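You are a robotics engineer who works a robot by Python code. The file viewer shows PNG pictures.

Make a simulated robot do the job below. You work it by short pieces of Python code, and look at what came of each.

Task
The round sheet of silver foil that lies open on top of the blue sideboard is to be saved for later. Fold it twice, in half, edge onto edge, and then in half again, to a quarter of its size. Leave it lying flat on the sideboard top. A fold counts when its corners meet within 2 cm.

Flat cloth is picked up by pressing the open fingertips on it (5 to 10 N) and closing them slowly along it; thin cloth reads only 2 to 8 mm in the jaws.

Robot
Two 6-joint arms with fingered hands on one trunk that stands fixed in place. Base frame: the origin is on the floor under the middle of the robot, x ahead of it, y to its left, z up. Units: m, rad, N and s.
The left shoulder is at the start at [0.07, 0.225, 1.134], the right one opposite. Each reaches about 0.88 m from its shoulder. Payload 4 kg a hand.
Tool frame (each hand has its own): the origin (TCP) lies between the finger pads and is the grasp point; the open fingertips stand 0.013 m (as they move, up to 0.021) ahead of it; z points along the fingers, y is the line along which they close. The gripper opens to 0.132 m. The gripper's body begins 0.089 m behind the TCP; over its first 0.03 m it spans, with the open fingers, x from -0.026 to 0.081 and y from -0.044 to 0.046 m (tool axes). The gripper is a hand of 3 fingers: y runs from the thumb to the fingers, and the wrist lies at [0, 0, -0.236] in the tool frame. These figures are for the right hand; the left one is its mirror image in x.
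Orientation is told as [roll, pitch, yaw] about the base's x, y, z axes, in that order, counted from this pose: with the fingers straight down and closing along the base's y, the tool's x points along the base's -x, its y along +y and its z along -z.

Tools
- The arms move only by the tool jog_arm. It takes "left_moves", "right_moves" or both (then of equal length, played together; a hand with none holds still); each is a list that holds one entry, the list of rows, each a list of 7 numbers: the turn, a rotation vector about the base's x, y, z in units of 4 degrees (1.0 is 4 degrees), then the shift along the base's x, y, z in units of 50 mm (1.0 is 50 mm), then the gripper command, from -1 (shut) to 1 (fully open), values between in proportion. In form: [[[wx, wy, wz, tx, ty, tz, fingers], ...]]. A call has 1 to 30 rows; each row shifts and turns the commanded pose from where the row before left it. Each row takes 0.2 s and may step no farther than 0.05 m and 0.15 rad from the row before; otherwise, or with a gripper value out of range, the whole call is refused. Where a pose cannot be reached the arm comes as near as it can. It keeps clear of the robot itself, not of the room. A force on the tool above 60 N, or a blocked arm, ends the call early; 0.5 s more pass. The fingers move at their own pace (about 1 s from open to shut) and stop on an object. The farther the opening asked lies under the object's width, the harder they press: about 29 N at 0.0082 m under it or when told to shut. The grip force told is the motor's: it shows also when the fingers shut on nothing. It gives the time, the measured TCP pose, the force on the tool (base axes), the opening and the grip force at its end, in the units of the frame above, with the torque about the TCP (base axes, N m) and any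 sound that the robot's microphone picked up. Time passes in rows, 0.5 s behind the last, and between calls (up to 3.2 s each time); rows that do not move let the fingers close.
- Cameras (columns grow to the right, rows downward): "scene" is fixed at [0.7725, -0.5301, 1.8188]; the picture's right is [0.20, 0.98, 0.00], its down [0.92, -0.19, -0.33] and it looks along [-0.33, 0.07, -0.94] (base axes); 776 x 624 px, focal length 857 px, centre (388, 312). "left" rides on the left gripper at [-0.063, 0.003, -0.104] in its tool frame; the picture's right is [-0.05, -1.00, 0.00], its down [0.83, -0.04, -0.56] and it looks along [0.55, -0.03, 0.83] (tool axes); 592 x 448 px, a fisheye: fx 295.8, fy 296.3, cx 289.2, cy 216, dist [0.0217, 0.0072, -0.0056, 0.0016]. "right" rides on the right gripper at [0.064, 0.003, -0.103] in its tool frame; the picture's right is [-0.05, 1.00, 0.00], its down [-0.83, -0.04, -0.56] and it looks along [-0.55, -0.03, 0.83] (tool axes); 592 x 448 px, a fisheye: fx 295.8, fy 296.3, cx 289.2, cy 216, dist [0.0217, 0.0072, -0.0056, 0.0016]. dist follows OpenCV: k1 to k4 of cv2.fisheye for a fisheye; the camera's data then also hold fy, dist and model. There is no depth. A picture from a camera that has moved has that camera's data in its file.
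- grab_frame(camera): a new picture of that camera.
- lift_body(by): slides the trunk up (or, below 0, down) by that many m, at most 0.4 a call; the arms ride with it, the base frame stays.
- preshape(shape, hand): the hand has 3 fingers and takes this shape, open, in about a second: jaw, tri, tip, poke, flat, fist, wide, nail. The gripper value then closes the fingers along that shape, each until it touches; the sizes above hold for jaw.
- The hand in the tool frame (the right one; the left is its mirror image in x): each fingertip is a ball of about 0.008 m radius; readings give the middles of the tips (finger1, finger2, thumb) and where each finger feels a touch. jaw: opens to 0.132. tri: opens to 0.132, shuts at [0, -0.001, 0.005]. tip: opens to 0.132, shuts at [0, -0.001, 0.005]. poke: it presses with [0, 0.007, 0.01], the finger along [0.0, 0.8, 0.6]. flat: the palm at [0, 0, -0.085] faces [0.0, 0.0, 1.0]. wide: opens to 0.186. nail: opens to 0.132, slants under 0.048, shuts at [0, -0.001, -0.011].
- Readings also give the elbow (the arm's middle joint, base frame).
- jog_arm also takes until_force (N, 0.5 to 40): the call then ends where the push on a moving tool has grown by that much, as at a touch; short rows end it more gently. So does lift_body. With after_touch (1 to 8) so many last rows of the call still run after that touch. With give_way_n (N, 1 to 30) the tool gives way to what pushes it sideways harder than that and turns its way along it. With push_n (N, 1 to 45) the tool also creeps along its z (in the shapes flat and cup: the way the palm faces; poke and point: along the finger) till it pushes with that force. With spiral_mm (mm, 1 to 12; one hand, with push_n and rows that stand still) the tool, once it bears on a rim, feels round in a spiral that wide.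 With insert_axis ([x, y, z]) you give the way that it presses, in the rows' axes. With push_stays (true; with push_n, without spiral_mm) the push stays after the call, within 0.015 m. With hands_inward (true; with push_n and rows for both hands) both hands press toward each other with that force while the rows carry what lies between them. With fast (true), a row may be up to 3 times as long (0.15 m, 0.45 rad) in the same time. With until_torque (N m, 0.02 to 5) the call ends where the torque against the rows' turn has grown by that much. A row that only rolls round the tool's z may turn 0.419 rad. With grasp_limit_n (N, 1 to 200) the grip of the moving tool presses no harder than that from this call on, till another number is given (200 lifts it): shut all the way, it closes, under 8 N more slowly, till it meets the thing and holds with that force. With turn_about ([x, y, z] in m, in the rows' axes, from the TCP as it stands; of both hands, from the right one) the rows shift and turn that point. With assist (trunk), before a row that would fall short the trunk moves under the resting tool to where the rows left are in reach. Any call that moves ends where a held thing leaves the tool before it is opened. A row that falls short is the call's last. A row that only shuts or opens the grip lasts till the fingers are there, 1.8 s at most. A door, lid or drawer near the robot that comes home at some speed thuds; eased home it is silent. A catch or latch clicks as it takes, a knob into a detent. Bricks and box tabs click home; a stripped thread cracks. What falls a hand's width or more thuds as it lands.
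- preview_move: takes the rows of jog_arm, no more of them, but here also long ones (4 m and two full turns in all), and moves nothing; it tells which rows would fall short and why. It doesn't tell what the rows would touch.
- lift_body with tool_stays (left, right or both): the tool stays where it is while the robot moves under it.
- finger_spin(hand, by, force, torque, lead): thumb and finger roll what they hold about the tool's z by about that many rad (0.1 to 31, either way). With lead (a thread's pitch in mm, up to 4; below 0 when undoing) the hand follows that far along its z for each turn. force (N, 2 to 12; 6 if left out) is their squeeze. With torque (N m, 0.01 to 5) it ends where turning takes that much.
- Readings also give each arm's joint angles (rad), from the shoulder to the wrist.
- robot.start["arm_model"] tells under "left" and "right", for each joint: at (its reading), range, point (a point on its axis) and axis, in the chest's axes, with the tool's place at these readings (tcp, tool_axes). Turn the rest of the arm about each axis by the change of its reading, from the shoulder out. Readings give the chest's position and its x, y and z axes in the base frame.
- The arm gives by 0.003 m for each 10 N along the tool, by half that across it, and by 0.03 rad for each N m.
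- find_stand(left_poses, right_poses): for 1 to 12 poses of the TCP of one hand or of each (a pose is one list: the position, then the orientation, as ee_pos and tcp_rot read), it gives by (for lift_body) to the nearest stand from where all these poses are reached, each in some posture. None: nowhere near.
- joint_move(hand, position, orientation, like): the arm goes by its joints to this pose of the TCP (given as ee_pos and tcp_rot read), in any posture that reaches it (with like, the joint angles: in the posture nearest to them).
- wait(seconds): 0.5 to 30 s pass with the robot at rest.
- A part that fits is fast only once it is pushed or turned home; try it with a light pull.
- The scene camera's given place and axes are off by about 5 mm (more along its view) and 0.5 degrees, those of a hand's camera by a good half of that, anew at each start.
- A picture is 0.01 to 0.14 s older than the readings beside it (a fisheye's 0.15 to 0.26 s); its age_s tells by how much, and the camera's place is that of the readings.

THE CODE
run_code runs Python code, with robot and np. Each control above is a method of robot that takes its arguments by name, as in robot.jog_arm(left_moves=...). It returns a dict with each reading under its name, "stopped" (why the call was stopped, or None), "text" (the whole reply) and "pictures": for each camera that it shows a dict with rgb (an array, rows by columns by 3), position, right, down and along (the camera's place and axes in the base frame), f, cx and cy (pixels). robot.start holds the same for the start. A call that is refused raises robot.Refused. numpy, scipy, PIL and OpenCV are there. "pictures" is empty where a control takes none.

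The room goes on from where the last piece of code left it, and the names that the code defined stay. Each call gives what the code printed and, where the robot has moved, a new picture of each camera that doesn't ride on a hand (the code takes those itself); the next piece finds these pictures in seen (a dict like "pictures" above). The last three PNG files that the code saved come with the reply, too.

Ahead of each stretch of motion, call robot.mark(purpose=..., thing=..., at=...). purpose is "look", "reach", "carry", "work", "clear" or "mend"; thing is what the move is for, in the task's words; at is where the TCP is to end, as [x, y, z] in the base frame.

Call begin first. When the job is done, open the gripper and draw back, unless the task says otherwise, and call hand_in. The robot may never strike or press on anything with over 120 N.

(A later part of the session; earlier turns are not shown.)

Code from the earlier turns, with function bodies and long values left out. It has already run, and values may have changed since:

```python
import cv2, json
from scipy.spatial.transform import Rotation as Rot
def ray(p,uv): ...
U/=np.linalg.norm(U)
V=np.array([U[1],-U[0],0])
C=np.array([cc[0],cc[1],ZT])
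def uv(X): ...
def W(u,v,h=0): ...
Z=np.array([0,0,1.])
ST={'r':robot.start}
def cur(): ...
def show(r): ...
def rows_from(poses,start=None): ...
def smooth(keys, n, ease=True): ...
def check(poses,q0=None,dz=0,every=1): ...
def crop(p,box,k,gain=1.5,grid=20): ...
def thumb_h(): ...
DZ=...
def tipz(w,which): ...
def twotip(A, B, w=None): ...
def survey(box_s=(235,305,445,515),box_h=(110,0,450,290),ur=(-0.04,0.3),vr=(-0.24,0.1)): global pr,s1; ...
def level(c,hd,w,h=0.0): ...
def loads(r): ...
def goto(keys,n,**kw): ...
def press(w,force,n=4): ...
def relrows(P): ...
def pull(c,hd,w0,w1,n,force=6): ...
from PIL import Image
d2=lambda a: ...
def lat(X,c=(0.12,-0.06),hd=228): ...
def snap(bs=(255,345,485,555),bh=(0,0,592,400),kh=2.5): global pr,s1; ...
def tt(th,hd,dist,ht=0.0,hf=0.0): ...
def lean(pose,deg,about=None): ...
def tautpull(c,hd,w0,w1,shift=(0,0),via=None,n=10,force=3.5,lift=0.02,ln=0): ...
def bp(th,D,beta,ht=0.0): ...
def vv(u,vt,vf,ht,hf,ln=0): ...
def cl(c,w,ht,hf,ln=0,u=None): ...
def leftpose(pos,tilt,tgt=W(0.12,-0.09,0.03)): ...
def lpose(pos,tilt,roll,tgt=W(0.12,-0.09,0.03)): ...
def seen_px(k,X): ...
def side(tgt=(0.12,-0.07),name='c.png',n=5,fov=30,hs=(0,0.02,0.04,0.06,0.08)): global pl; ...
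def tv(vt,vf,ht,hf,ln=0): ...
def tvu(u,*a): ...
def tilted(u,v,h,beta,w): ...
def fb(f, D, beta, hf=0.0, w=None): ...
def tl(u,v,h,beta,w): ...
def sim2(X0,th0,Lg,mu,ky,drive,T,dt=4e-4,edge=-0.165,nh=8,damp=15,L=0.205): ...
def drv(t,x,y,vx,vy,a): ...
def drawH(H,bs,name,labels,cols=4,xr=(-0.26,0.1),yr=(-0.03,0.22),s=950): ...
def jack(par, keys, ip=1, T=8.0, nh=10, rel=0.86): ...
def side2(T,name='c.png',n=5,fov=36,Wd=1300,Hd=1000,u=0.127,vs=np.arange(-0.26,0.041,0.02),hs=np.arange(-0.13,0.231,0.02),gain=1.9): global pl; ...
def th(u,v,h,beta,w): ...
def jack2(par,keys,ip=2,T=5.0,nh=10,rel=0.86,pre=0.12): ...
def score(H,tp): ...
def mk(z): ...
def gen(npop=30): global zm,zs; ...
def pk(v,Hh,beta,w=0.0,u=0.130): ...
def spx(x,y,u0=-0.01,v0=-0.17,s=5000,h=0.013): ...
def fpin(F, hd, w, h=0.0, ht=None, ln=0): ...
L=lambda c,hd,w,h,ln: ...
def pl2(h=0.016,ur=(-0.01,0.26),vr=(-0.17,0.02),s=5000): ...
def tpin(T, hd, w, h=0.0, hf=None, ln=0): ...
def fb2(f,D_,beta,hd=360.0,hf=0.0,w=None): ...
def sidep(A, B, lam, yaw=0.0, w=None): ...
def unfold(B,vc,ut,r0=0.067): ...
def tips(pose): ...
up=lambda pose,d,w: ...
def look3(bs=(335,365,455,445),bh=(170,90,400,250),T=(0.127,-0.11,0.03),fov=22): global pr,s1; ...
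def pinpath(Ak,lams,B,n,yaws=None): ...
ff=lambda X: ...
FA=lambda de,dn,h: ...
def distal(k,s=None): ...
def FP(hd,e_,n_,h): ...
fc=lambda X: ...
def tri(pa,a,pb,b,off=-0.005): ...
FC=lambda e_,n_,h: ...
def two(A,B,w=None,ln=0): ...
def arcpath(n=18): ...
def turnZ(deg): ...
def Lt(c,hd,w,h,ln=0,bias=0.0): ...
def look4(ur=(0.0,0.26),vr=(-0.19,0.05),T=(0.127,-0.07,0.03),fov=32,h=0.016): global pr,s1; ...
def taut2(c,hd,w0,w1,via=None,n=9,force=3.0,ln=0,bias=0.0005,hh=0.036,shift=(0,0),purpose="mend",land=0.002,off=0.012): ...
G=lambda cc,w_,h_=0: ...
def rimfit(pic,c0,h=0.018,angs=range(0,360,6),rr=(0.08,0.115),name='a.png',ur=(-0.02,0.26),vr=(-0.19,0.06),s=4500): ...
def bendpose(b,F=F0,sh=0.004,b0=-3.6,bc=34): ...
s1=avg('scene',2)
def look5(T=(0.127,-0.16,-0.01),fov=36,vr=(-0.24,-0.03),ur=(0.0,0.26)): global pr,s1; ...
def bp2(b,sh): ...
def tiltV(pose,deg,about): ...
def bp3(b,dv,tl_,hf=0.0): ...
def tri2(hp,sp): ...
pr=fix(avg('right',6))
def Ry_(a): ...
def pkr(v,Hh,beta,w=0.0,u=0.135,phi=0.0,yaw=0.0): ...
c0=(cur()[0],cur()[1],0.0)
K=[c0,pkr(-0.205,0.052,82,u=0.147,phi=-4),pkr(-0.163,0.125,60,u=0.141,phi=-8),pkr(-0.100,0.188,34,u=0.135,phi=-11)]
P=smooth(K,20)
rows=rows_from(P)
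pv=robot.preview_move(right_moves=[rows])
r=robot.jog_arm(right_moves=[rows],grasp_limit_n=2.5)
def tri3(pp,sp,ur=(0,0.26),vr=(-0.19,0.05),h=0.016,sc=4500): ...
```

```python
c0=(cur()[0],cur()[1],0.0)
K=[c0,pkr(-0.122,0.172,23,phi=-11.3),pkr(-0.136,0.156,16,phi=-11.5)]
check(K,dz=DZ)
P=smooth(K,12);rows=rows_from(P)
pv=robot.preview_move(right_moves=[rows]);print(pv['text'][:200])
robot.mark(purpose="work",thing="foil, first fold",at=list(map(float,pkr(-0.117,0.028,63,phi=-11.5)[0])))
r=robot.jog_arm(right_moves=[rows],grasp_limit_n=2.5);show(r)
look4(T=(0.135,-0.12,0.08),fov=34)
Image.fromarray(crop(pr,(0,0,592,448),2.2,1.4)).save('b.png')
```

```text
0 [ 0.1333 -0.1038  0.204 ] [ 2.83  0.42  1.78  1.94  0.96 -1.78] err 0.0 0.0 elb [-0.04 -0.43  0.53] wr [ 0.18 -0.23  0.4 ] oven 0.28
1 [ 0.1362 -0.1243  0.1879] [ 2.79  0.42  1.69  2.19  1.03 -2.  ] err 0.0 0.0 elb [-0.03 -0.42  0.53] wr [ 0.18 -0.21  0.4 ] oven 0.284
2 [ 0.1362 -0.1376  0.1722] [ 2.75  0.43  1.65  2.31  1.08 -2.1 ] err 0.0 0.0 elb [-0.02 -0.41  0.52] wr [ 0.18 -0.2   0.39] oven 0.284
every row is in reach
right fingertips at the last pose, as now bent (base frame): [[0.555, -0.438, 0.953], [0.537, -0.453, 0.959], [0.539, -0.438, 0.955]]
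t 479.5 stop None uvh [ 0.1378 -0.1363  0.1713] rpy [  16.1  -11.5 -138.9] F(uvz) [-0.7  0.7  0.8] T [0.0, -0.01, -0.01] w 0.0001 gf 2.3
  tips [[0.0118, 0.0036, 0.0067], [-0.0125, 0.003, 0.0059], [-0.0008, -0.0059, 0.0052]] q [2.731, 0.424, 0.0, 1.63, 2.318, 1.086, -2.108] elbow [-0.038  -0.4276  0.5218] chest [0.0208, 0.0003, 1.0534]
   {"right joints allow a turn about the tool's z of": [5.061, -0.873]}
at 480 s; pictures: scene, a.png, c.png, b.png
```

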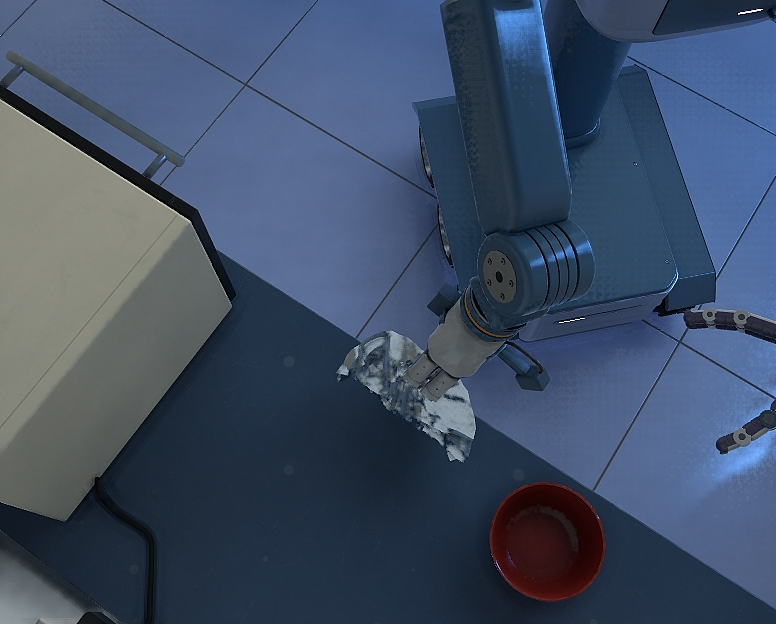

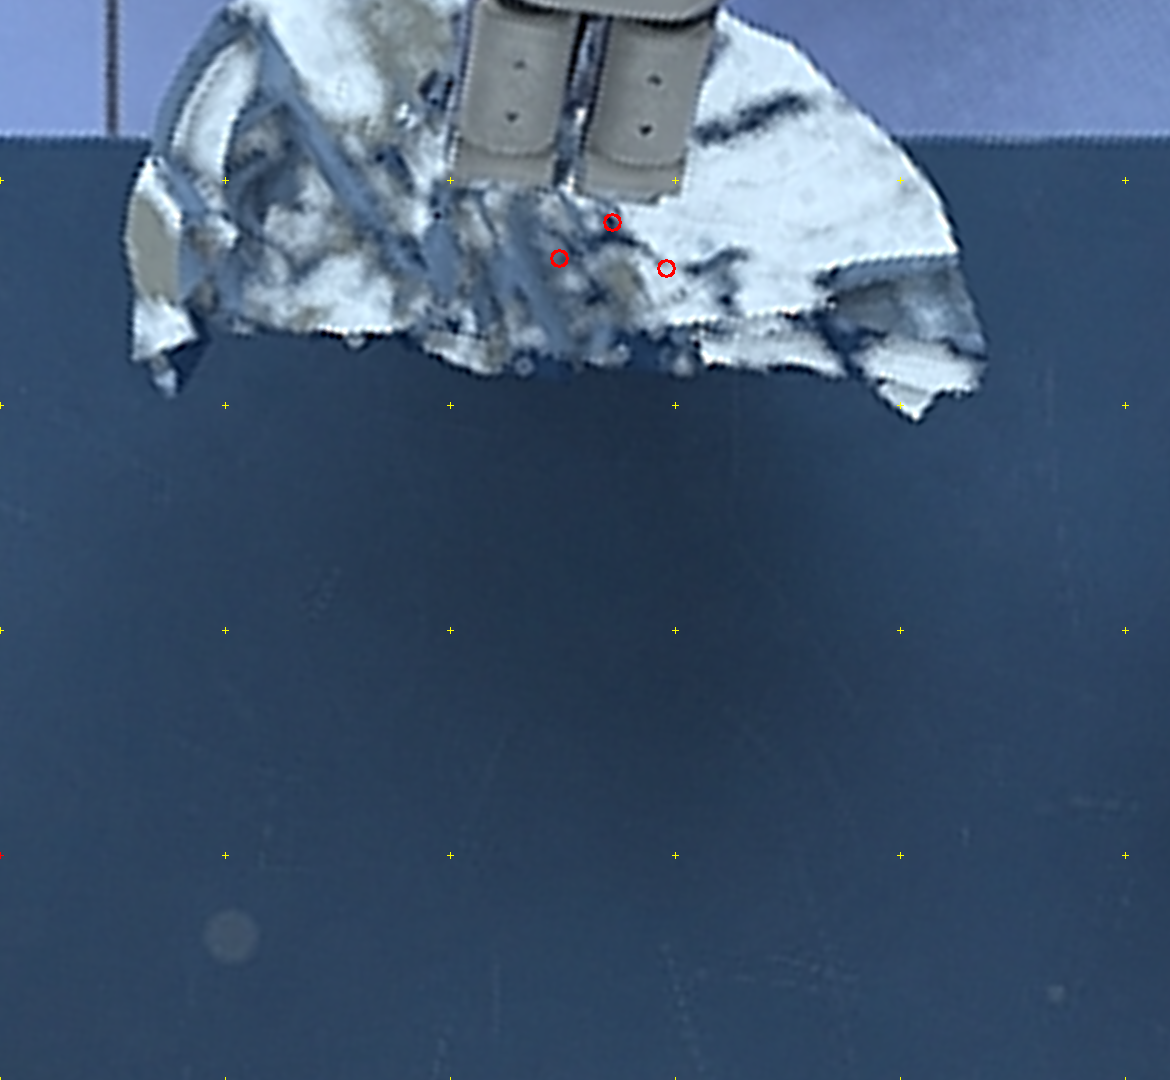

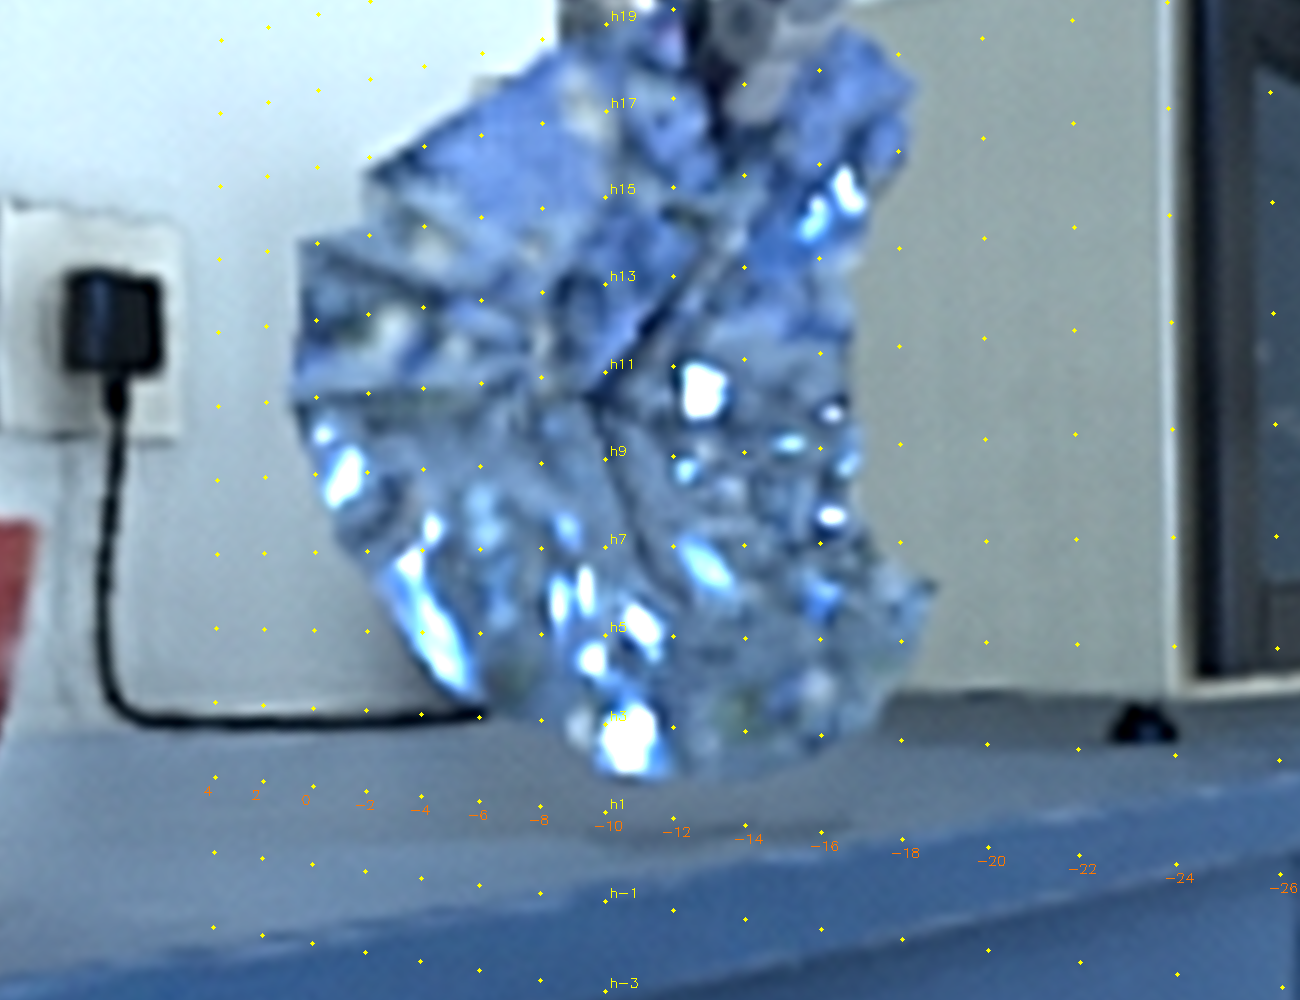

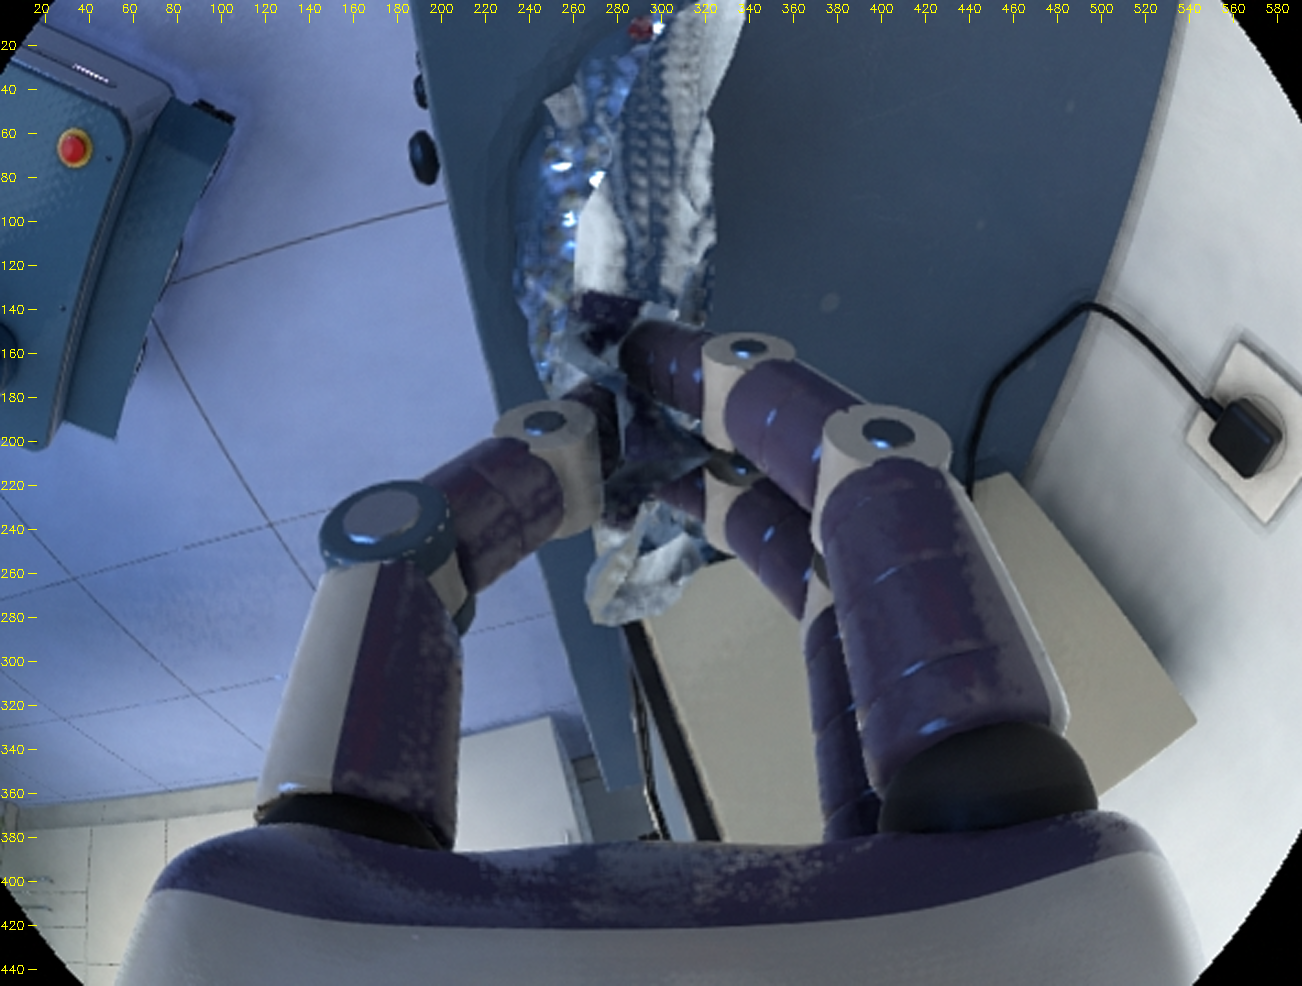

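```python
p,Rm=cur();print(uv(p)[0],ST['r']['time'])
c0=(cur()[0],cur()[1],0.0)
vT=-0.134
K=[c0,pkr(vT-0.001,0.146,17,u=0.136,phi=-11.5),pkr(vT+0.007,0.122,32,u=0.136,phi=-11.5),pkr(vT+0.014,0.092,45,u=0.136,phi=-11.5)]
check(K,dz=DZ)
P=smooth(K,16);rows=rows_from(P)
pv=robot.preview_move(right_moves=[rows]);print(pv['text'][:200])
robot.mark(purpose="work",thing="foil, first fold",at=list(map(float,pkr(-0.113,0.028,63,phi=-11.5)[0])))
r=robot.jog_arm(right_moves=[rows],grasp_limit_n=2.5);show(r)
look4(T=(0.135,-0.10,0.06),fov=32)
Image.fromarray(crop(pr,(0,0,592,448),2.2,1.4)).save('b.png')
```

```text
[ 0.1378 -0.1363  0.1713] 479.5
0 [ 0.1378 -0.1363  0.1713] [ 2.73  0.42  1.63  2.32  1.09 -2.11] err 0.0 0.0 elb [-0.02 -0.41  0.52] wr [ 0.19 -0.2   0.39] oven 0.287
1 [ 0.1372 -0.1367  0.1621] [ 2.73  0.43  1.67  2.27  1.05 -2.07] err 0.0 0.0 elb [-0.02 -0.41  0.52] wr [ 0.18 -0.2   0.38] oven 0.285
2 [ 0.1372 -0.1301  0.1375] [ 2.74  0.41  1.89  1.85  0.87 -1.6 ] err 0.0 0.0 elb [-0.02 -0.41  0.52] wr [ 0.18 -0.25  0.33] oven 0.288
3 [ 0.1372 -0.1242  0.1067] [ 2.65  0.37  2.04  1.4   0.86 -1.07] err 0.0 0.0 elb [ 0.01 -0.4   0.51] wr [ 0.18 -0.29  0.27] oven 0.29
every row is in reach
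right fingertips at the last pose, as now bent (base frame): [[0.565, -0.449, 0.893], [0.546, -0.462, 0.897], [0.55, -0.45, 0.889]]
t 483.2 stop None uvh [ 0.1403 -0.1235  0.1071] rpy [  45.6   -7.9 -143.2] F(uvz) [ 0.4  0.3 -0.3] T [0.01, -0.04, 0.01] w 0.0001 gf 2.5
  tips [[0.0118, 0.0036, 0.0067], [-0.0125, 0.003, 0.0059], [-0.0002, -0.0061, 0.0058]] q [2.655, 0.375, 0.0, 2.039, 1.393, 0.86, -1.073] elbow [-0.0123 -0.4221  0.5149] chest [0.0209, 0.0003, 1.0534]
   {"right joints allow a turn about the tool's z of": [4.014, -1.92]}
at 483 s; pictures: scene, a.png, c.png, b.png
```

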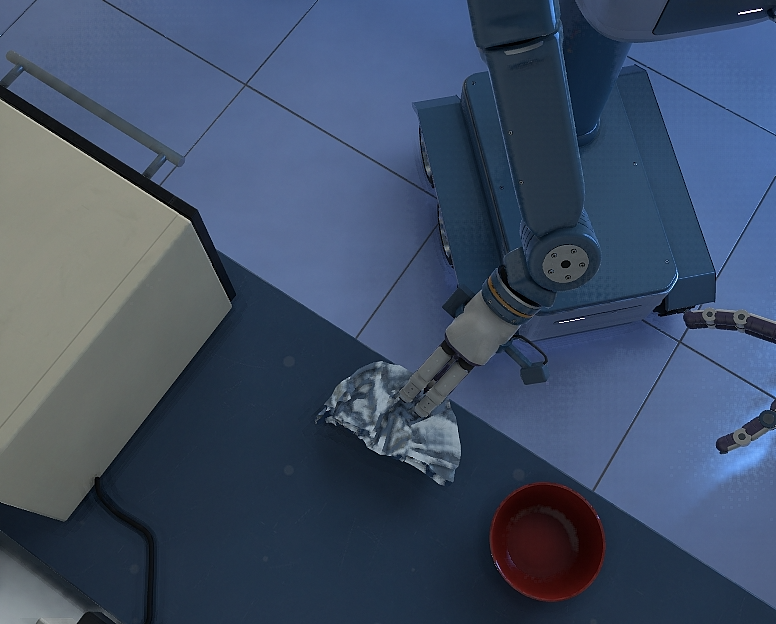

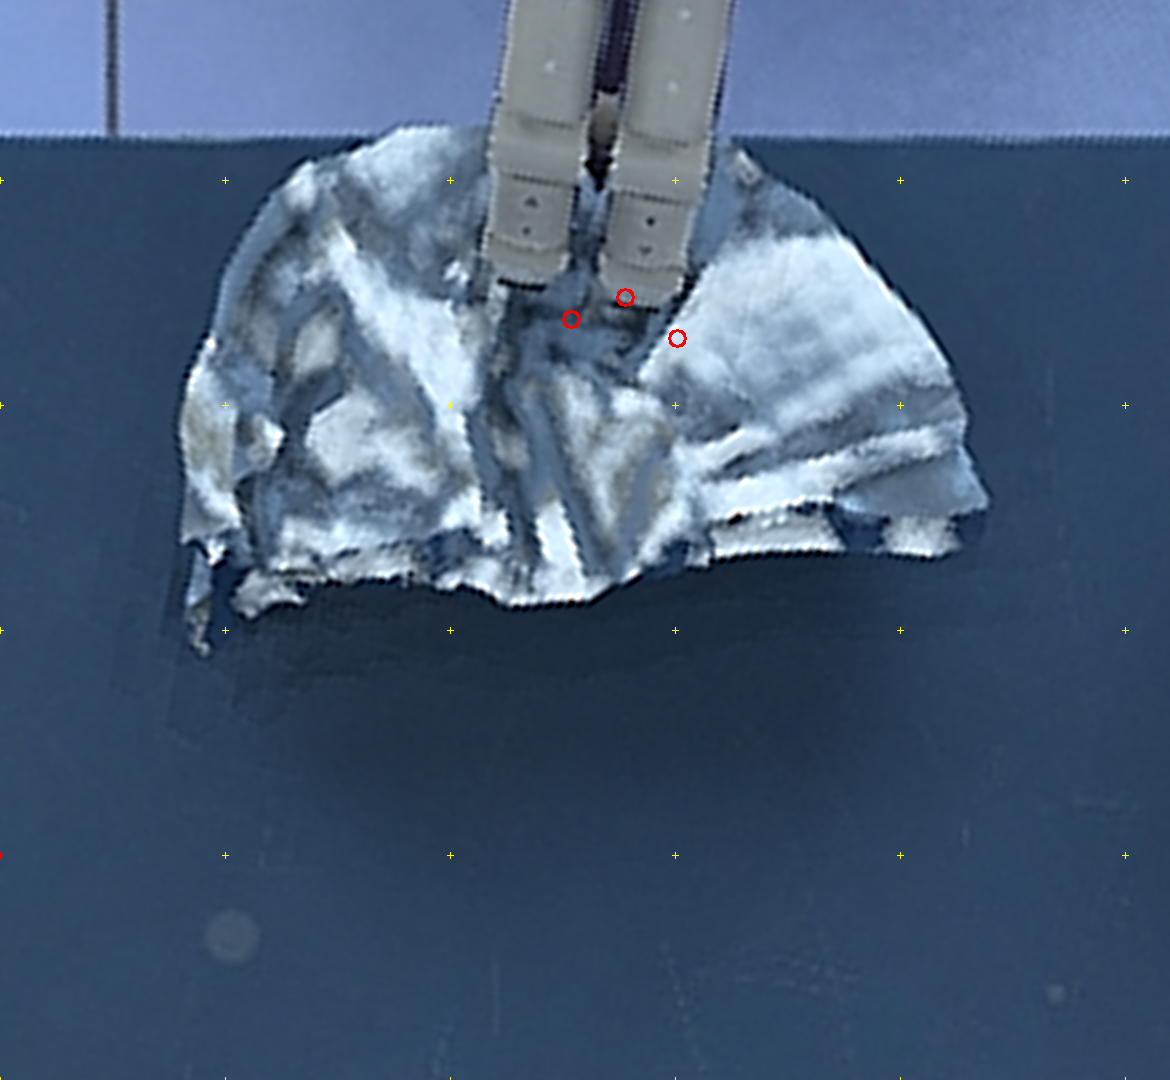

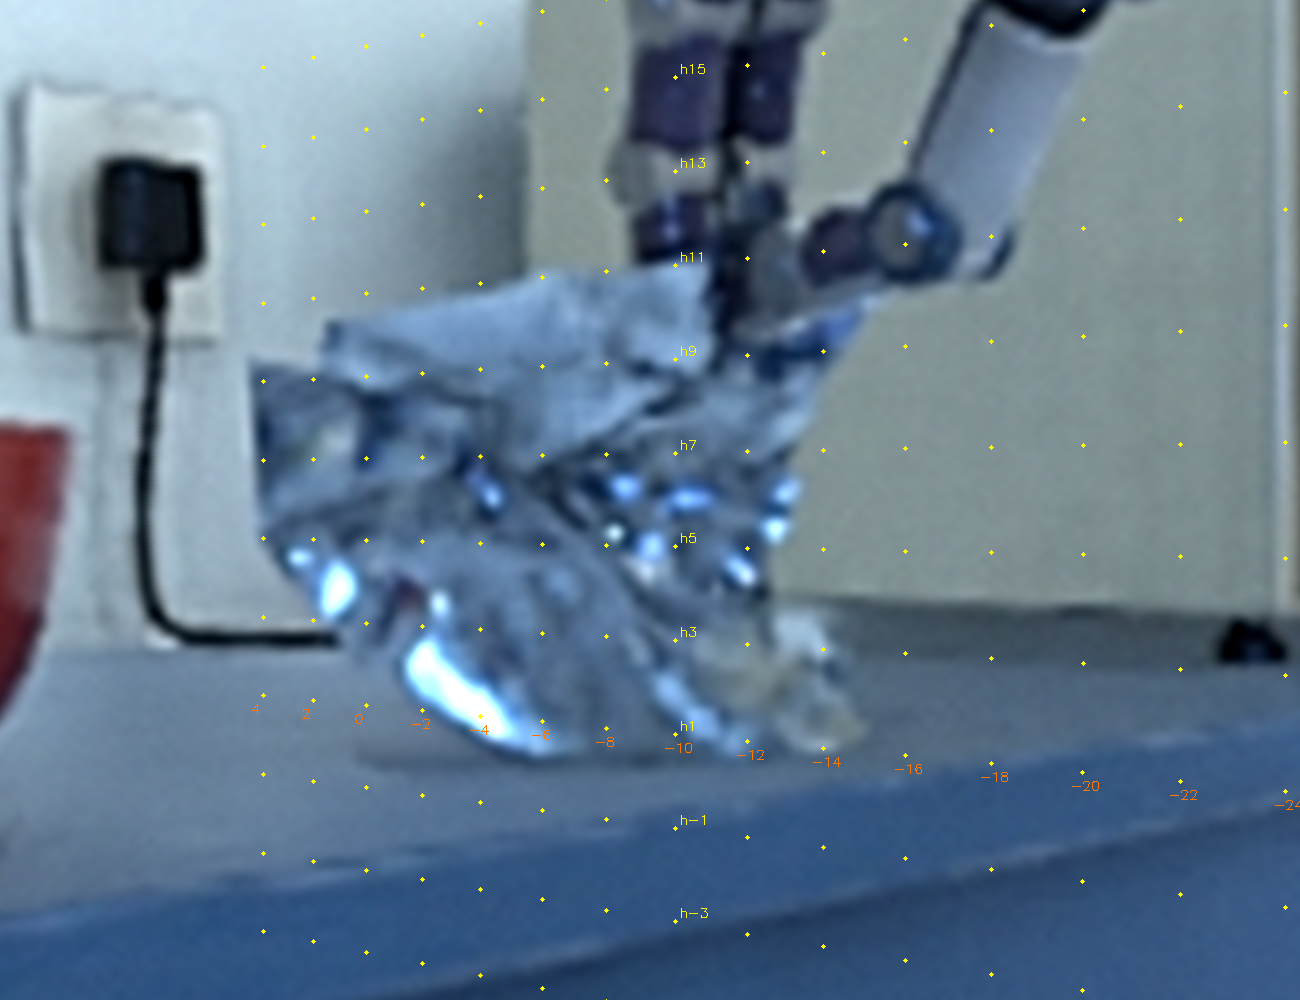

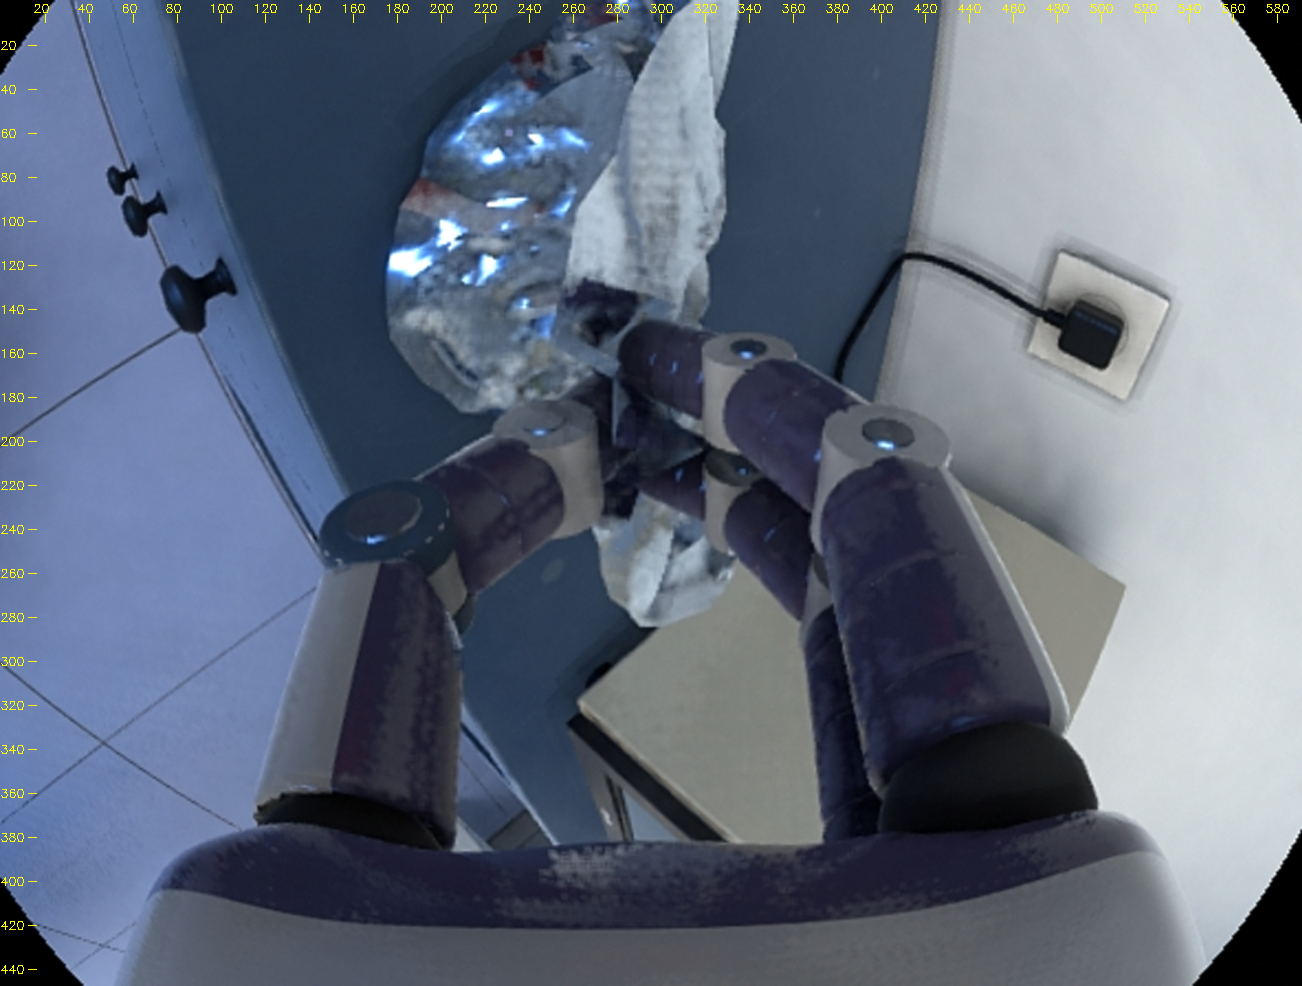

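```python
def onh(pic,px,h):
    o=np.array(pic['position']);d=ray(pic,np.array(px,float));t=(C[2]+h-o[2])/d[:,2];return uv(o+t[:,None]*d)
print(onh(pr,[(195,60),(190,80),(181,95),(176,130),(178,150),(188,172),(210,186)],0.013))
for pp,sp in [((600,598),(530,475)),((950,552),(258,540)),((400,127),(880,295)),((965,415),(250,362))]:
    print(pp,sp,tri3(pp,sp))
print(thumb_h())
```

```text
[[ 0.1781 -0.1075  0.013 ]
 [ 0.1676 -0.1132  0.013 ]
 [ 0.1609 -0.1209  0.013 ]
 [ 0.1416 -0.1297  0.013 ]
 [ 0.1286 -0.1321  0.013 ]
 [ 0.1104 -0.1301  0.013 ]
 [ 0.0905 -0.1175  0.013 ]]
(600, 598) (530, 475) (array([ 0.1383, -0.0541,  0.0639]), array([ 0.1316, -0.0608,  0.0656]))
(950, 552) (258, 540) (array([ 0.2121, -0.0657,  0.0521]), array([ 0.2117, -0.066 ,  0.0522]))
(400, 127) (880, 295) (array([ 0.102 , -0.1436,  0.1047]), array([ 0.1057, -0.1383,  0.1028]))
(965, 415) (250, 362) (array([ 0.2162, -0.0884,  0.0874]), array([ 0.2254, -0.0811,  0.0858]))
[array([ 0.1506, -0.1148,  0.1034]), array([ 0.1269, -0.119 ,  0.1068]), array([ 0.139 , -0.1239,  0.0988])]
at 483 s; pictures: none, as the robot has not moved
```

```python
c0=(cur()[0],cur()[1],0.0)
K=[c0,pkr(-0.114,0.062,56,u=0.136,phi=-11.5),pkr(-0.111,0.040,62,u=0.135,phi=-11.5)]
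check(K,dz=DZ)
P=smooth(K,10);rows=rows_from(P)
pv=robot.preview_move(right_moves=[rows]);print(pv['text'][:200])
r=robot.jog_arm(right_moves=[rows],grasp_limit_n=2.5,until_force=3);show(r)
look4(T=(0.135,-0.10,0.04),fov=30)
Image.fromarray(crop(pr,(0,0,592,448),2.2,1.4)).save('b.png')
```

```text
0 [ 0.1403 -0.1235  0.1071] [ 2.65  0.37  2.03  1.4   0.85 -1.07] err 0.0 0.0 elb [ 0.01 -0.4   0.51] wr [ 0.19 -0.29  0.27] oven 0.292
1 [ 0.1372 -0.1189  0.0758] [ 2.49  0.32  2.09  1.07  0.99 -0.65] err 0.0 0.0 elb [ 0.05 -0.39  0.48] wr [ 0.18 -0.31  0.21] oven 0.291
2 [ 0.1362 -0.1162  0.0533] [ 2.36  0.28  2.09  0.95  1.09 -0.45] err 0.0 0.0 elb [ 0.08 -0.37  0.46] wr [ 0.18 -0.32  0.16] oven 0.291
every row is in reach
right fingertips at the last pose, as now bent (base frame): [[0.568, -0.458, 0.842], [0.548, -0.47, 0.845], [0.554, -0.46, 0.835]]
t 485.9 stop None uvh [ 0.1338 -0.1179  0.0531] rpy [  62.7   -5.2 -145.5] F(uvz) [-0.5 -0.1 -0.2] T [-0.01, 0.01, 0.02] w 0.0001 gf 2.3
  tips [[0.0118, 0.0036, 0.0067], [-0.0125, 0.003, 0.0059], [-0.0002, -0.0061, 0.0058]] q [2.367, 0.291, 0.0, 2.101, 0.934, 1.107, -0.436] elbow [ 0.0588 -0.3897  0.4622] chest [0.0208, 0.0002, 1.0534]
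   {"right joints allow a turn about the tool's z of": [3.491, -2.443]}
at 486 s; pictures: scene, a.png, c.png, b.png
```

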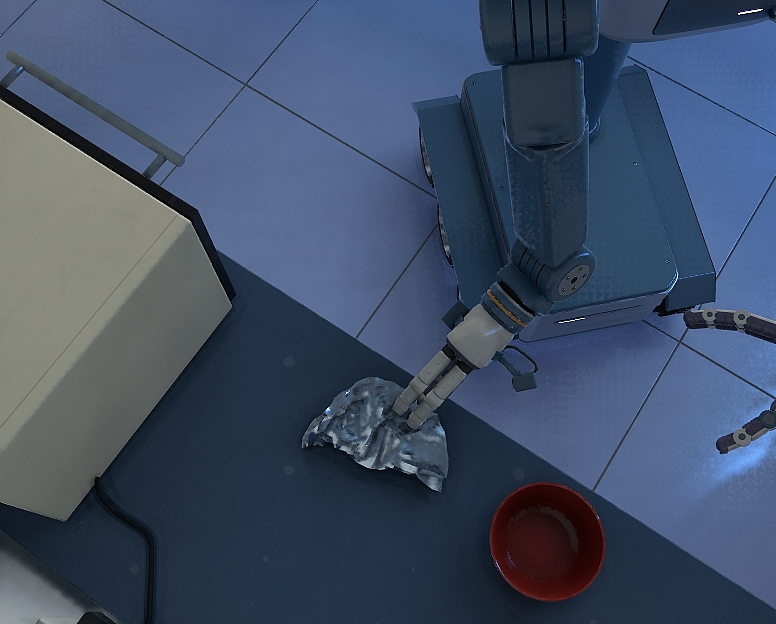

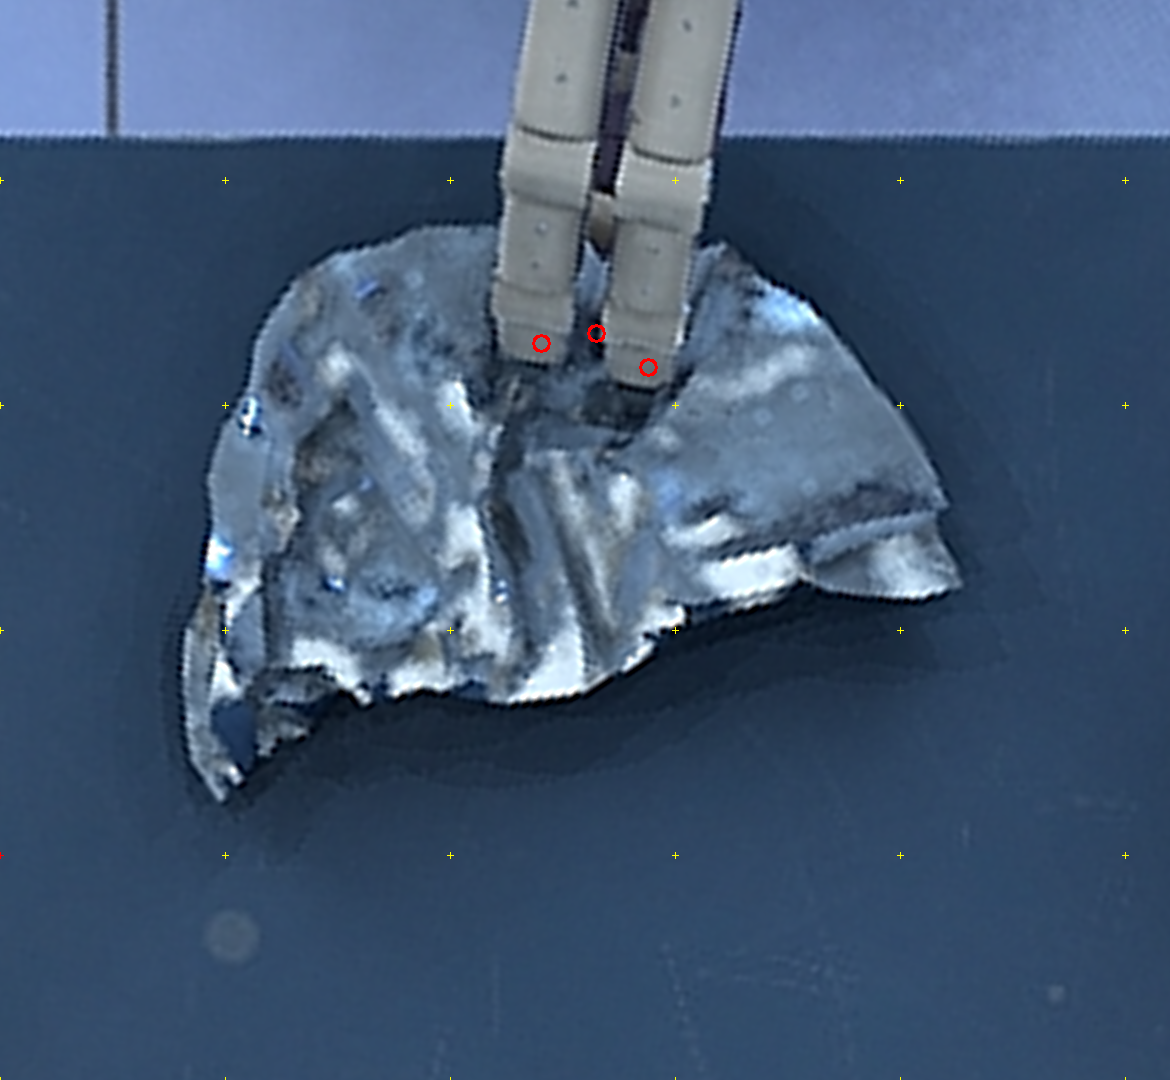

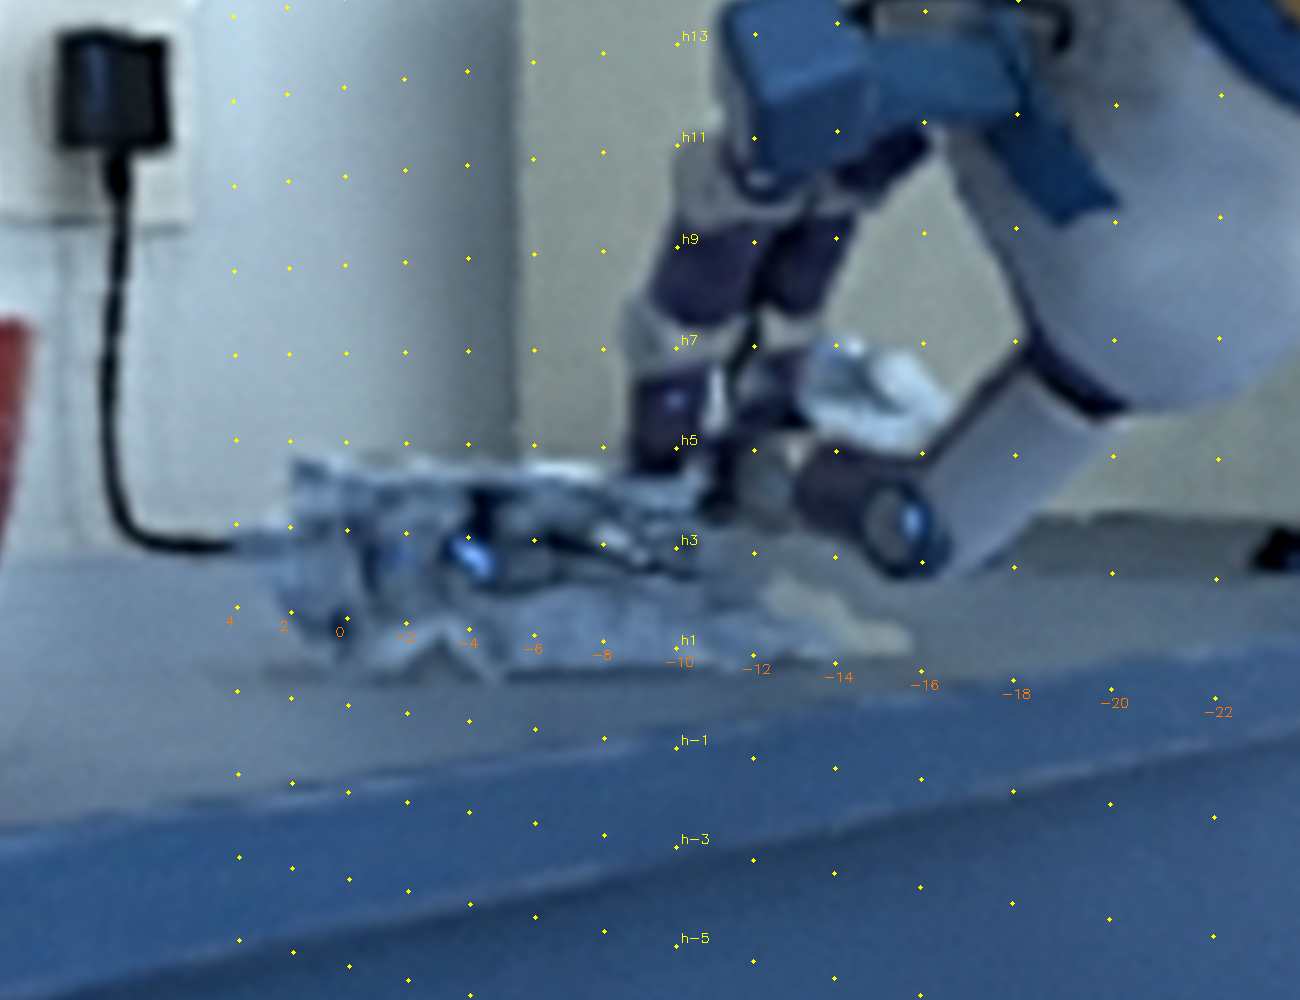

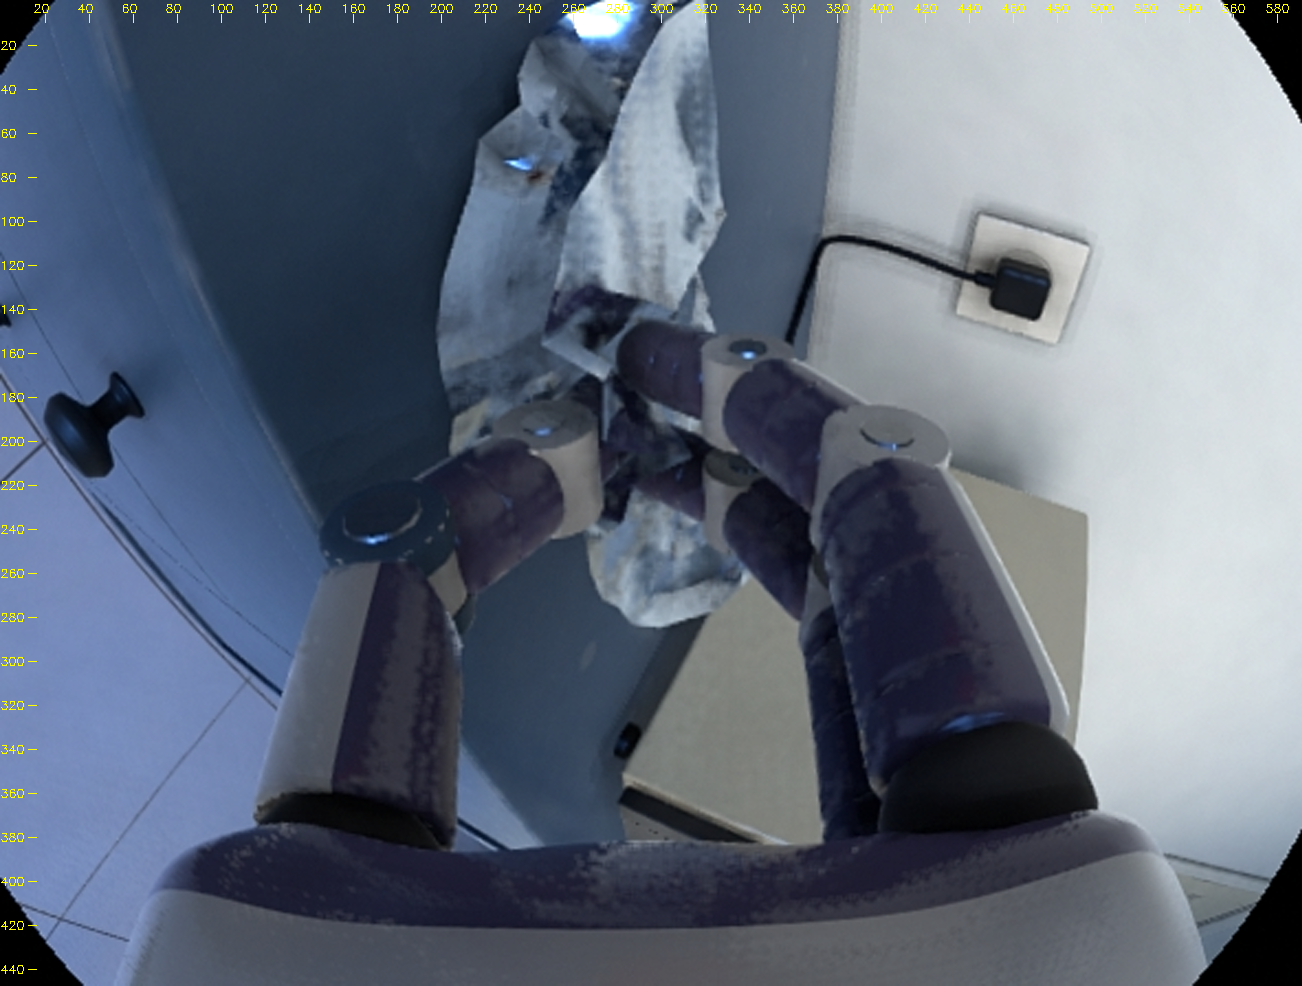

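```python
low=onh(pr,[(242,17),(235,33),(236,48),(217,62),(214,80),(206,105),(200,130),(198,148),(201,170),(205,185),(204,203)],0.013);print(low)
for pp,sp in [((722,243),(700,480)),((945,505),(400,465)),((958,585),(292,462)),((420,228),(950,405)),((330,255),(915,365)),((222,800),(270,540))]:
    print(pp,sp,tri3(pp,sp))
for hp,sp in [((246,152),(700,480)),((256,120),(600,475)),((262,95),(520,470))]:
    print(hp,sp,tri2(hp,sp))
pl2(0.05,(0.0,0.26),(-0.19,0.05),4500)
im=np.array(Image.open('a.png'))
for q in low: cv2.circle(im,(int(q[0]*4500),int((q[1]+0.004+0.19)*4500)),5,(0,255,0),2)
Image.fromarray(im).save('a.png')
```

```text
[[ 0.1988 -0.0831  0.013 ]
 [ 0.1927 -0.0895  0.013 ]
 [ 0.186  -0.0902  0.013 ]
 [ 0.1836 -0.1039  0.013 ]
 [ 0.177  -0.1075  0.013 ]
 [ 0.1689 -0.1149  0.013 ]
 [ 0.1607 -0.1213  0.013 ]
 [ 0.1542 -0.1249  0.013 ]
 [ 0.1441 -0.1266  0.013 ]
 [ 0.1361 -0.1268  0.013 ]
 [ 0.1284 -0.1305  0.013 ]]
(722, 243) (700, 480) (array([ 0.1627, -0.1335,  0.0448]), array([ 0.1609, -0.1355,  0.0454]))
(945, 505) (400, 465) (array([ 0.2108, -0.0769,  0.0449]), array([ 0.1938, -0.0922,  0.048 ]))
(958, 585) (292, 462) (array([ 0.2137, -0.0595,  0.0463]), array([ 0.2007, -0.0701,  0.0483]))
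(420, 228) (950, 405) (array([ 0.0991, -0.1342,  0.056 ]), array([ 0.0934, -0.1423,  0.0587]))
(330, 255) (915, 365) (array([ 0.0817, -0.126 ,  0.067 ]), array([ 0.082 , -0.1255,  0.0668]))
(222, 800) (270, 540) (array([ 0.0544, -0.0134,  0.0433]), array([0.119 , 0.0375, 0.0259]))
(246, 152) (700, 480) (array([ 0.1664, -0.136 ,  0.0466]), array([ 0.1643, -0.1385,  0.0456]))
(256, 120) (600, 475) (array([ 0.1722, -0.1263,  0.0448]), array([ 0.1745, -0.1237,  0.0464]))
(262, 95) (520, 470) (array([ 0.1773, -0.1179,  0.0425]), array([ 0.1829, -0.112 ,  0.0472]))
at 486 s; pictures: b.png, a.png
```

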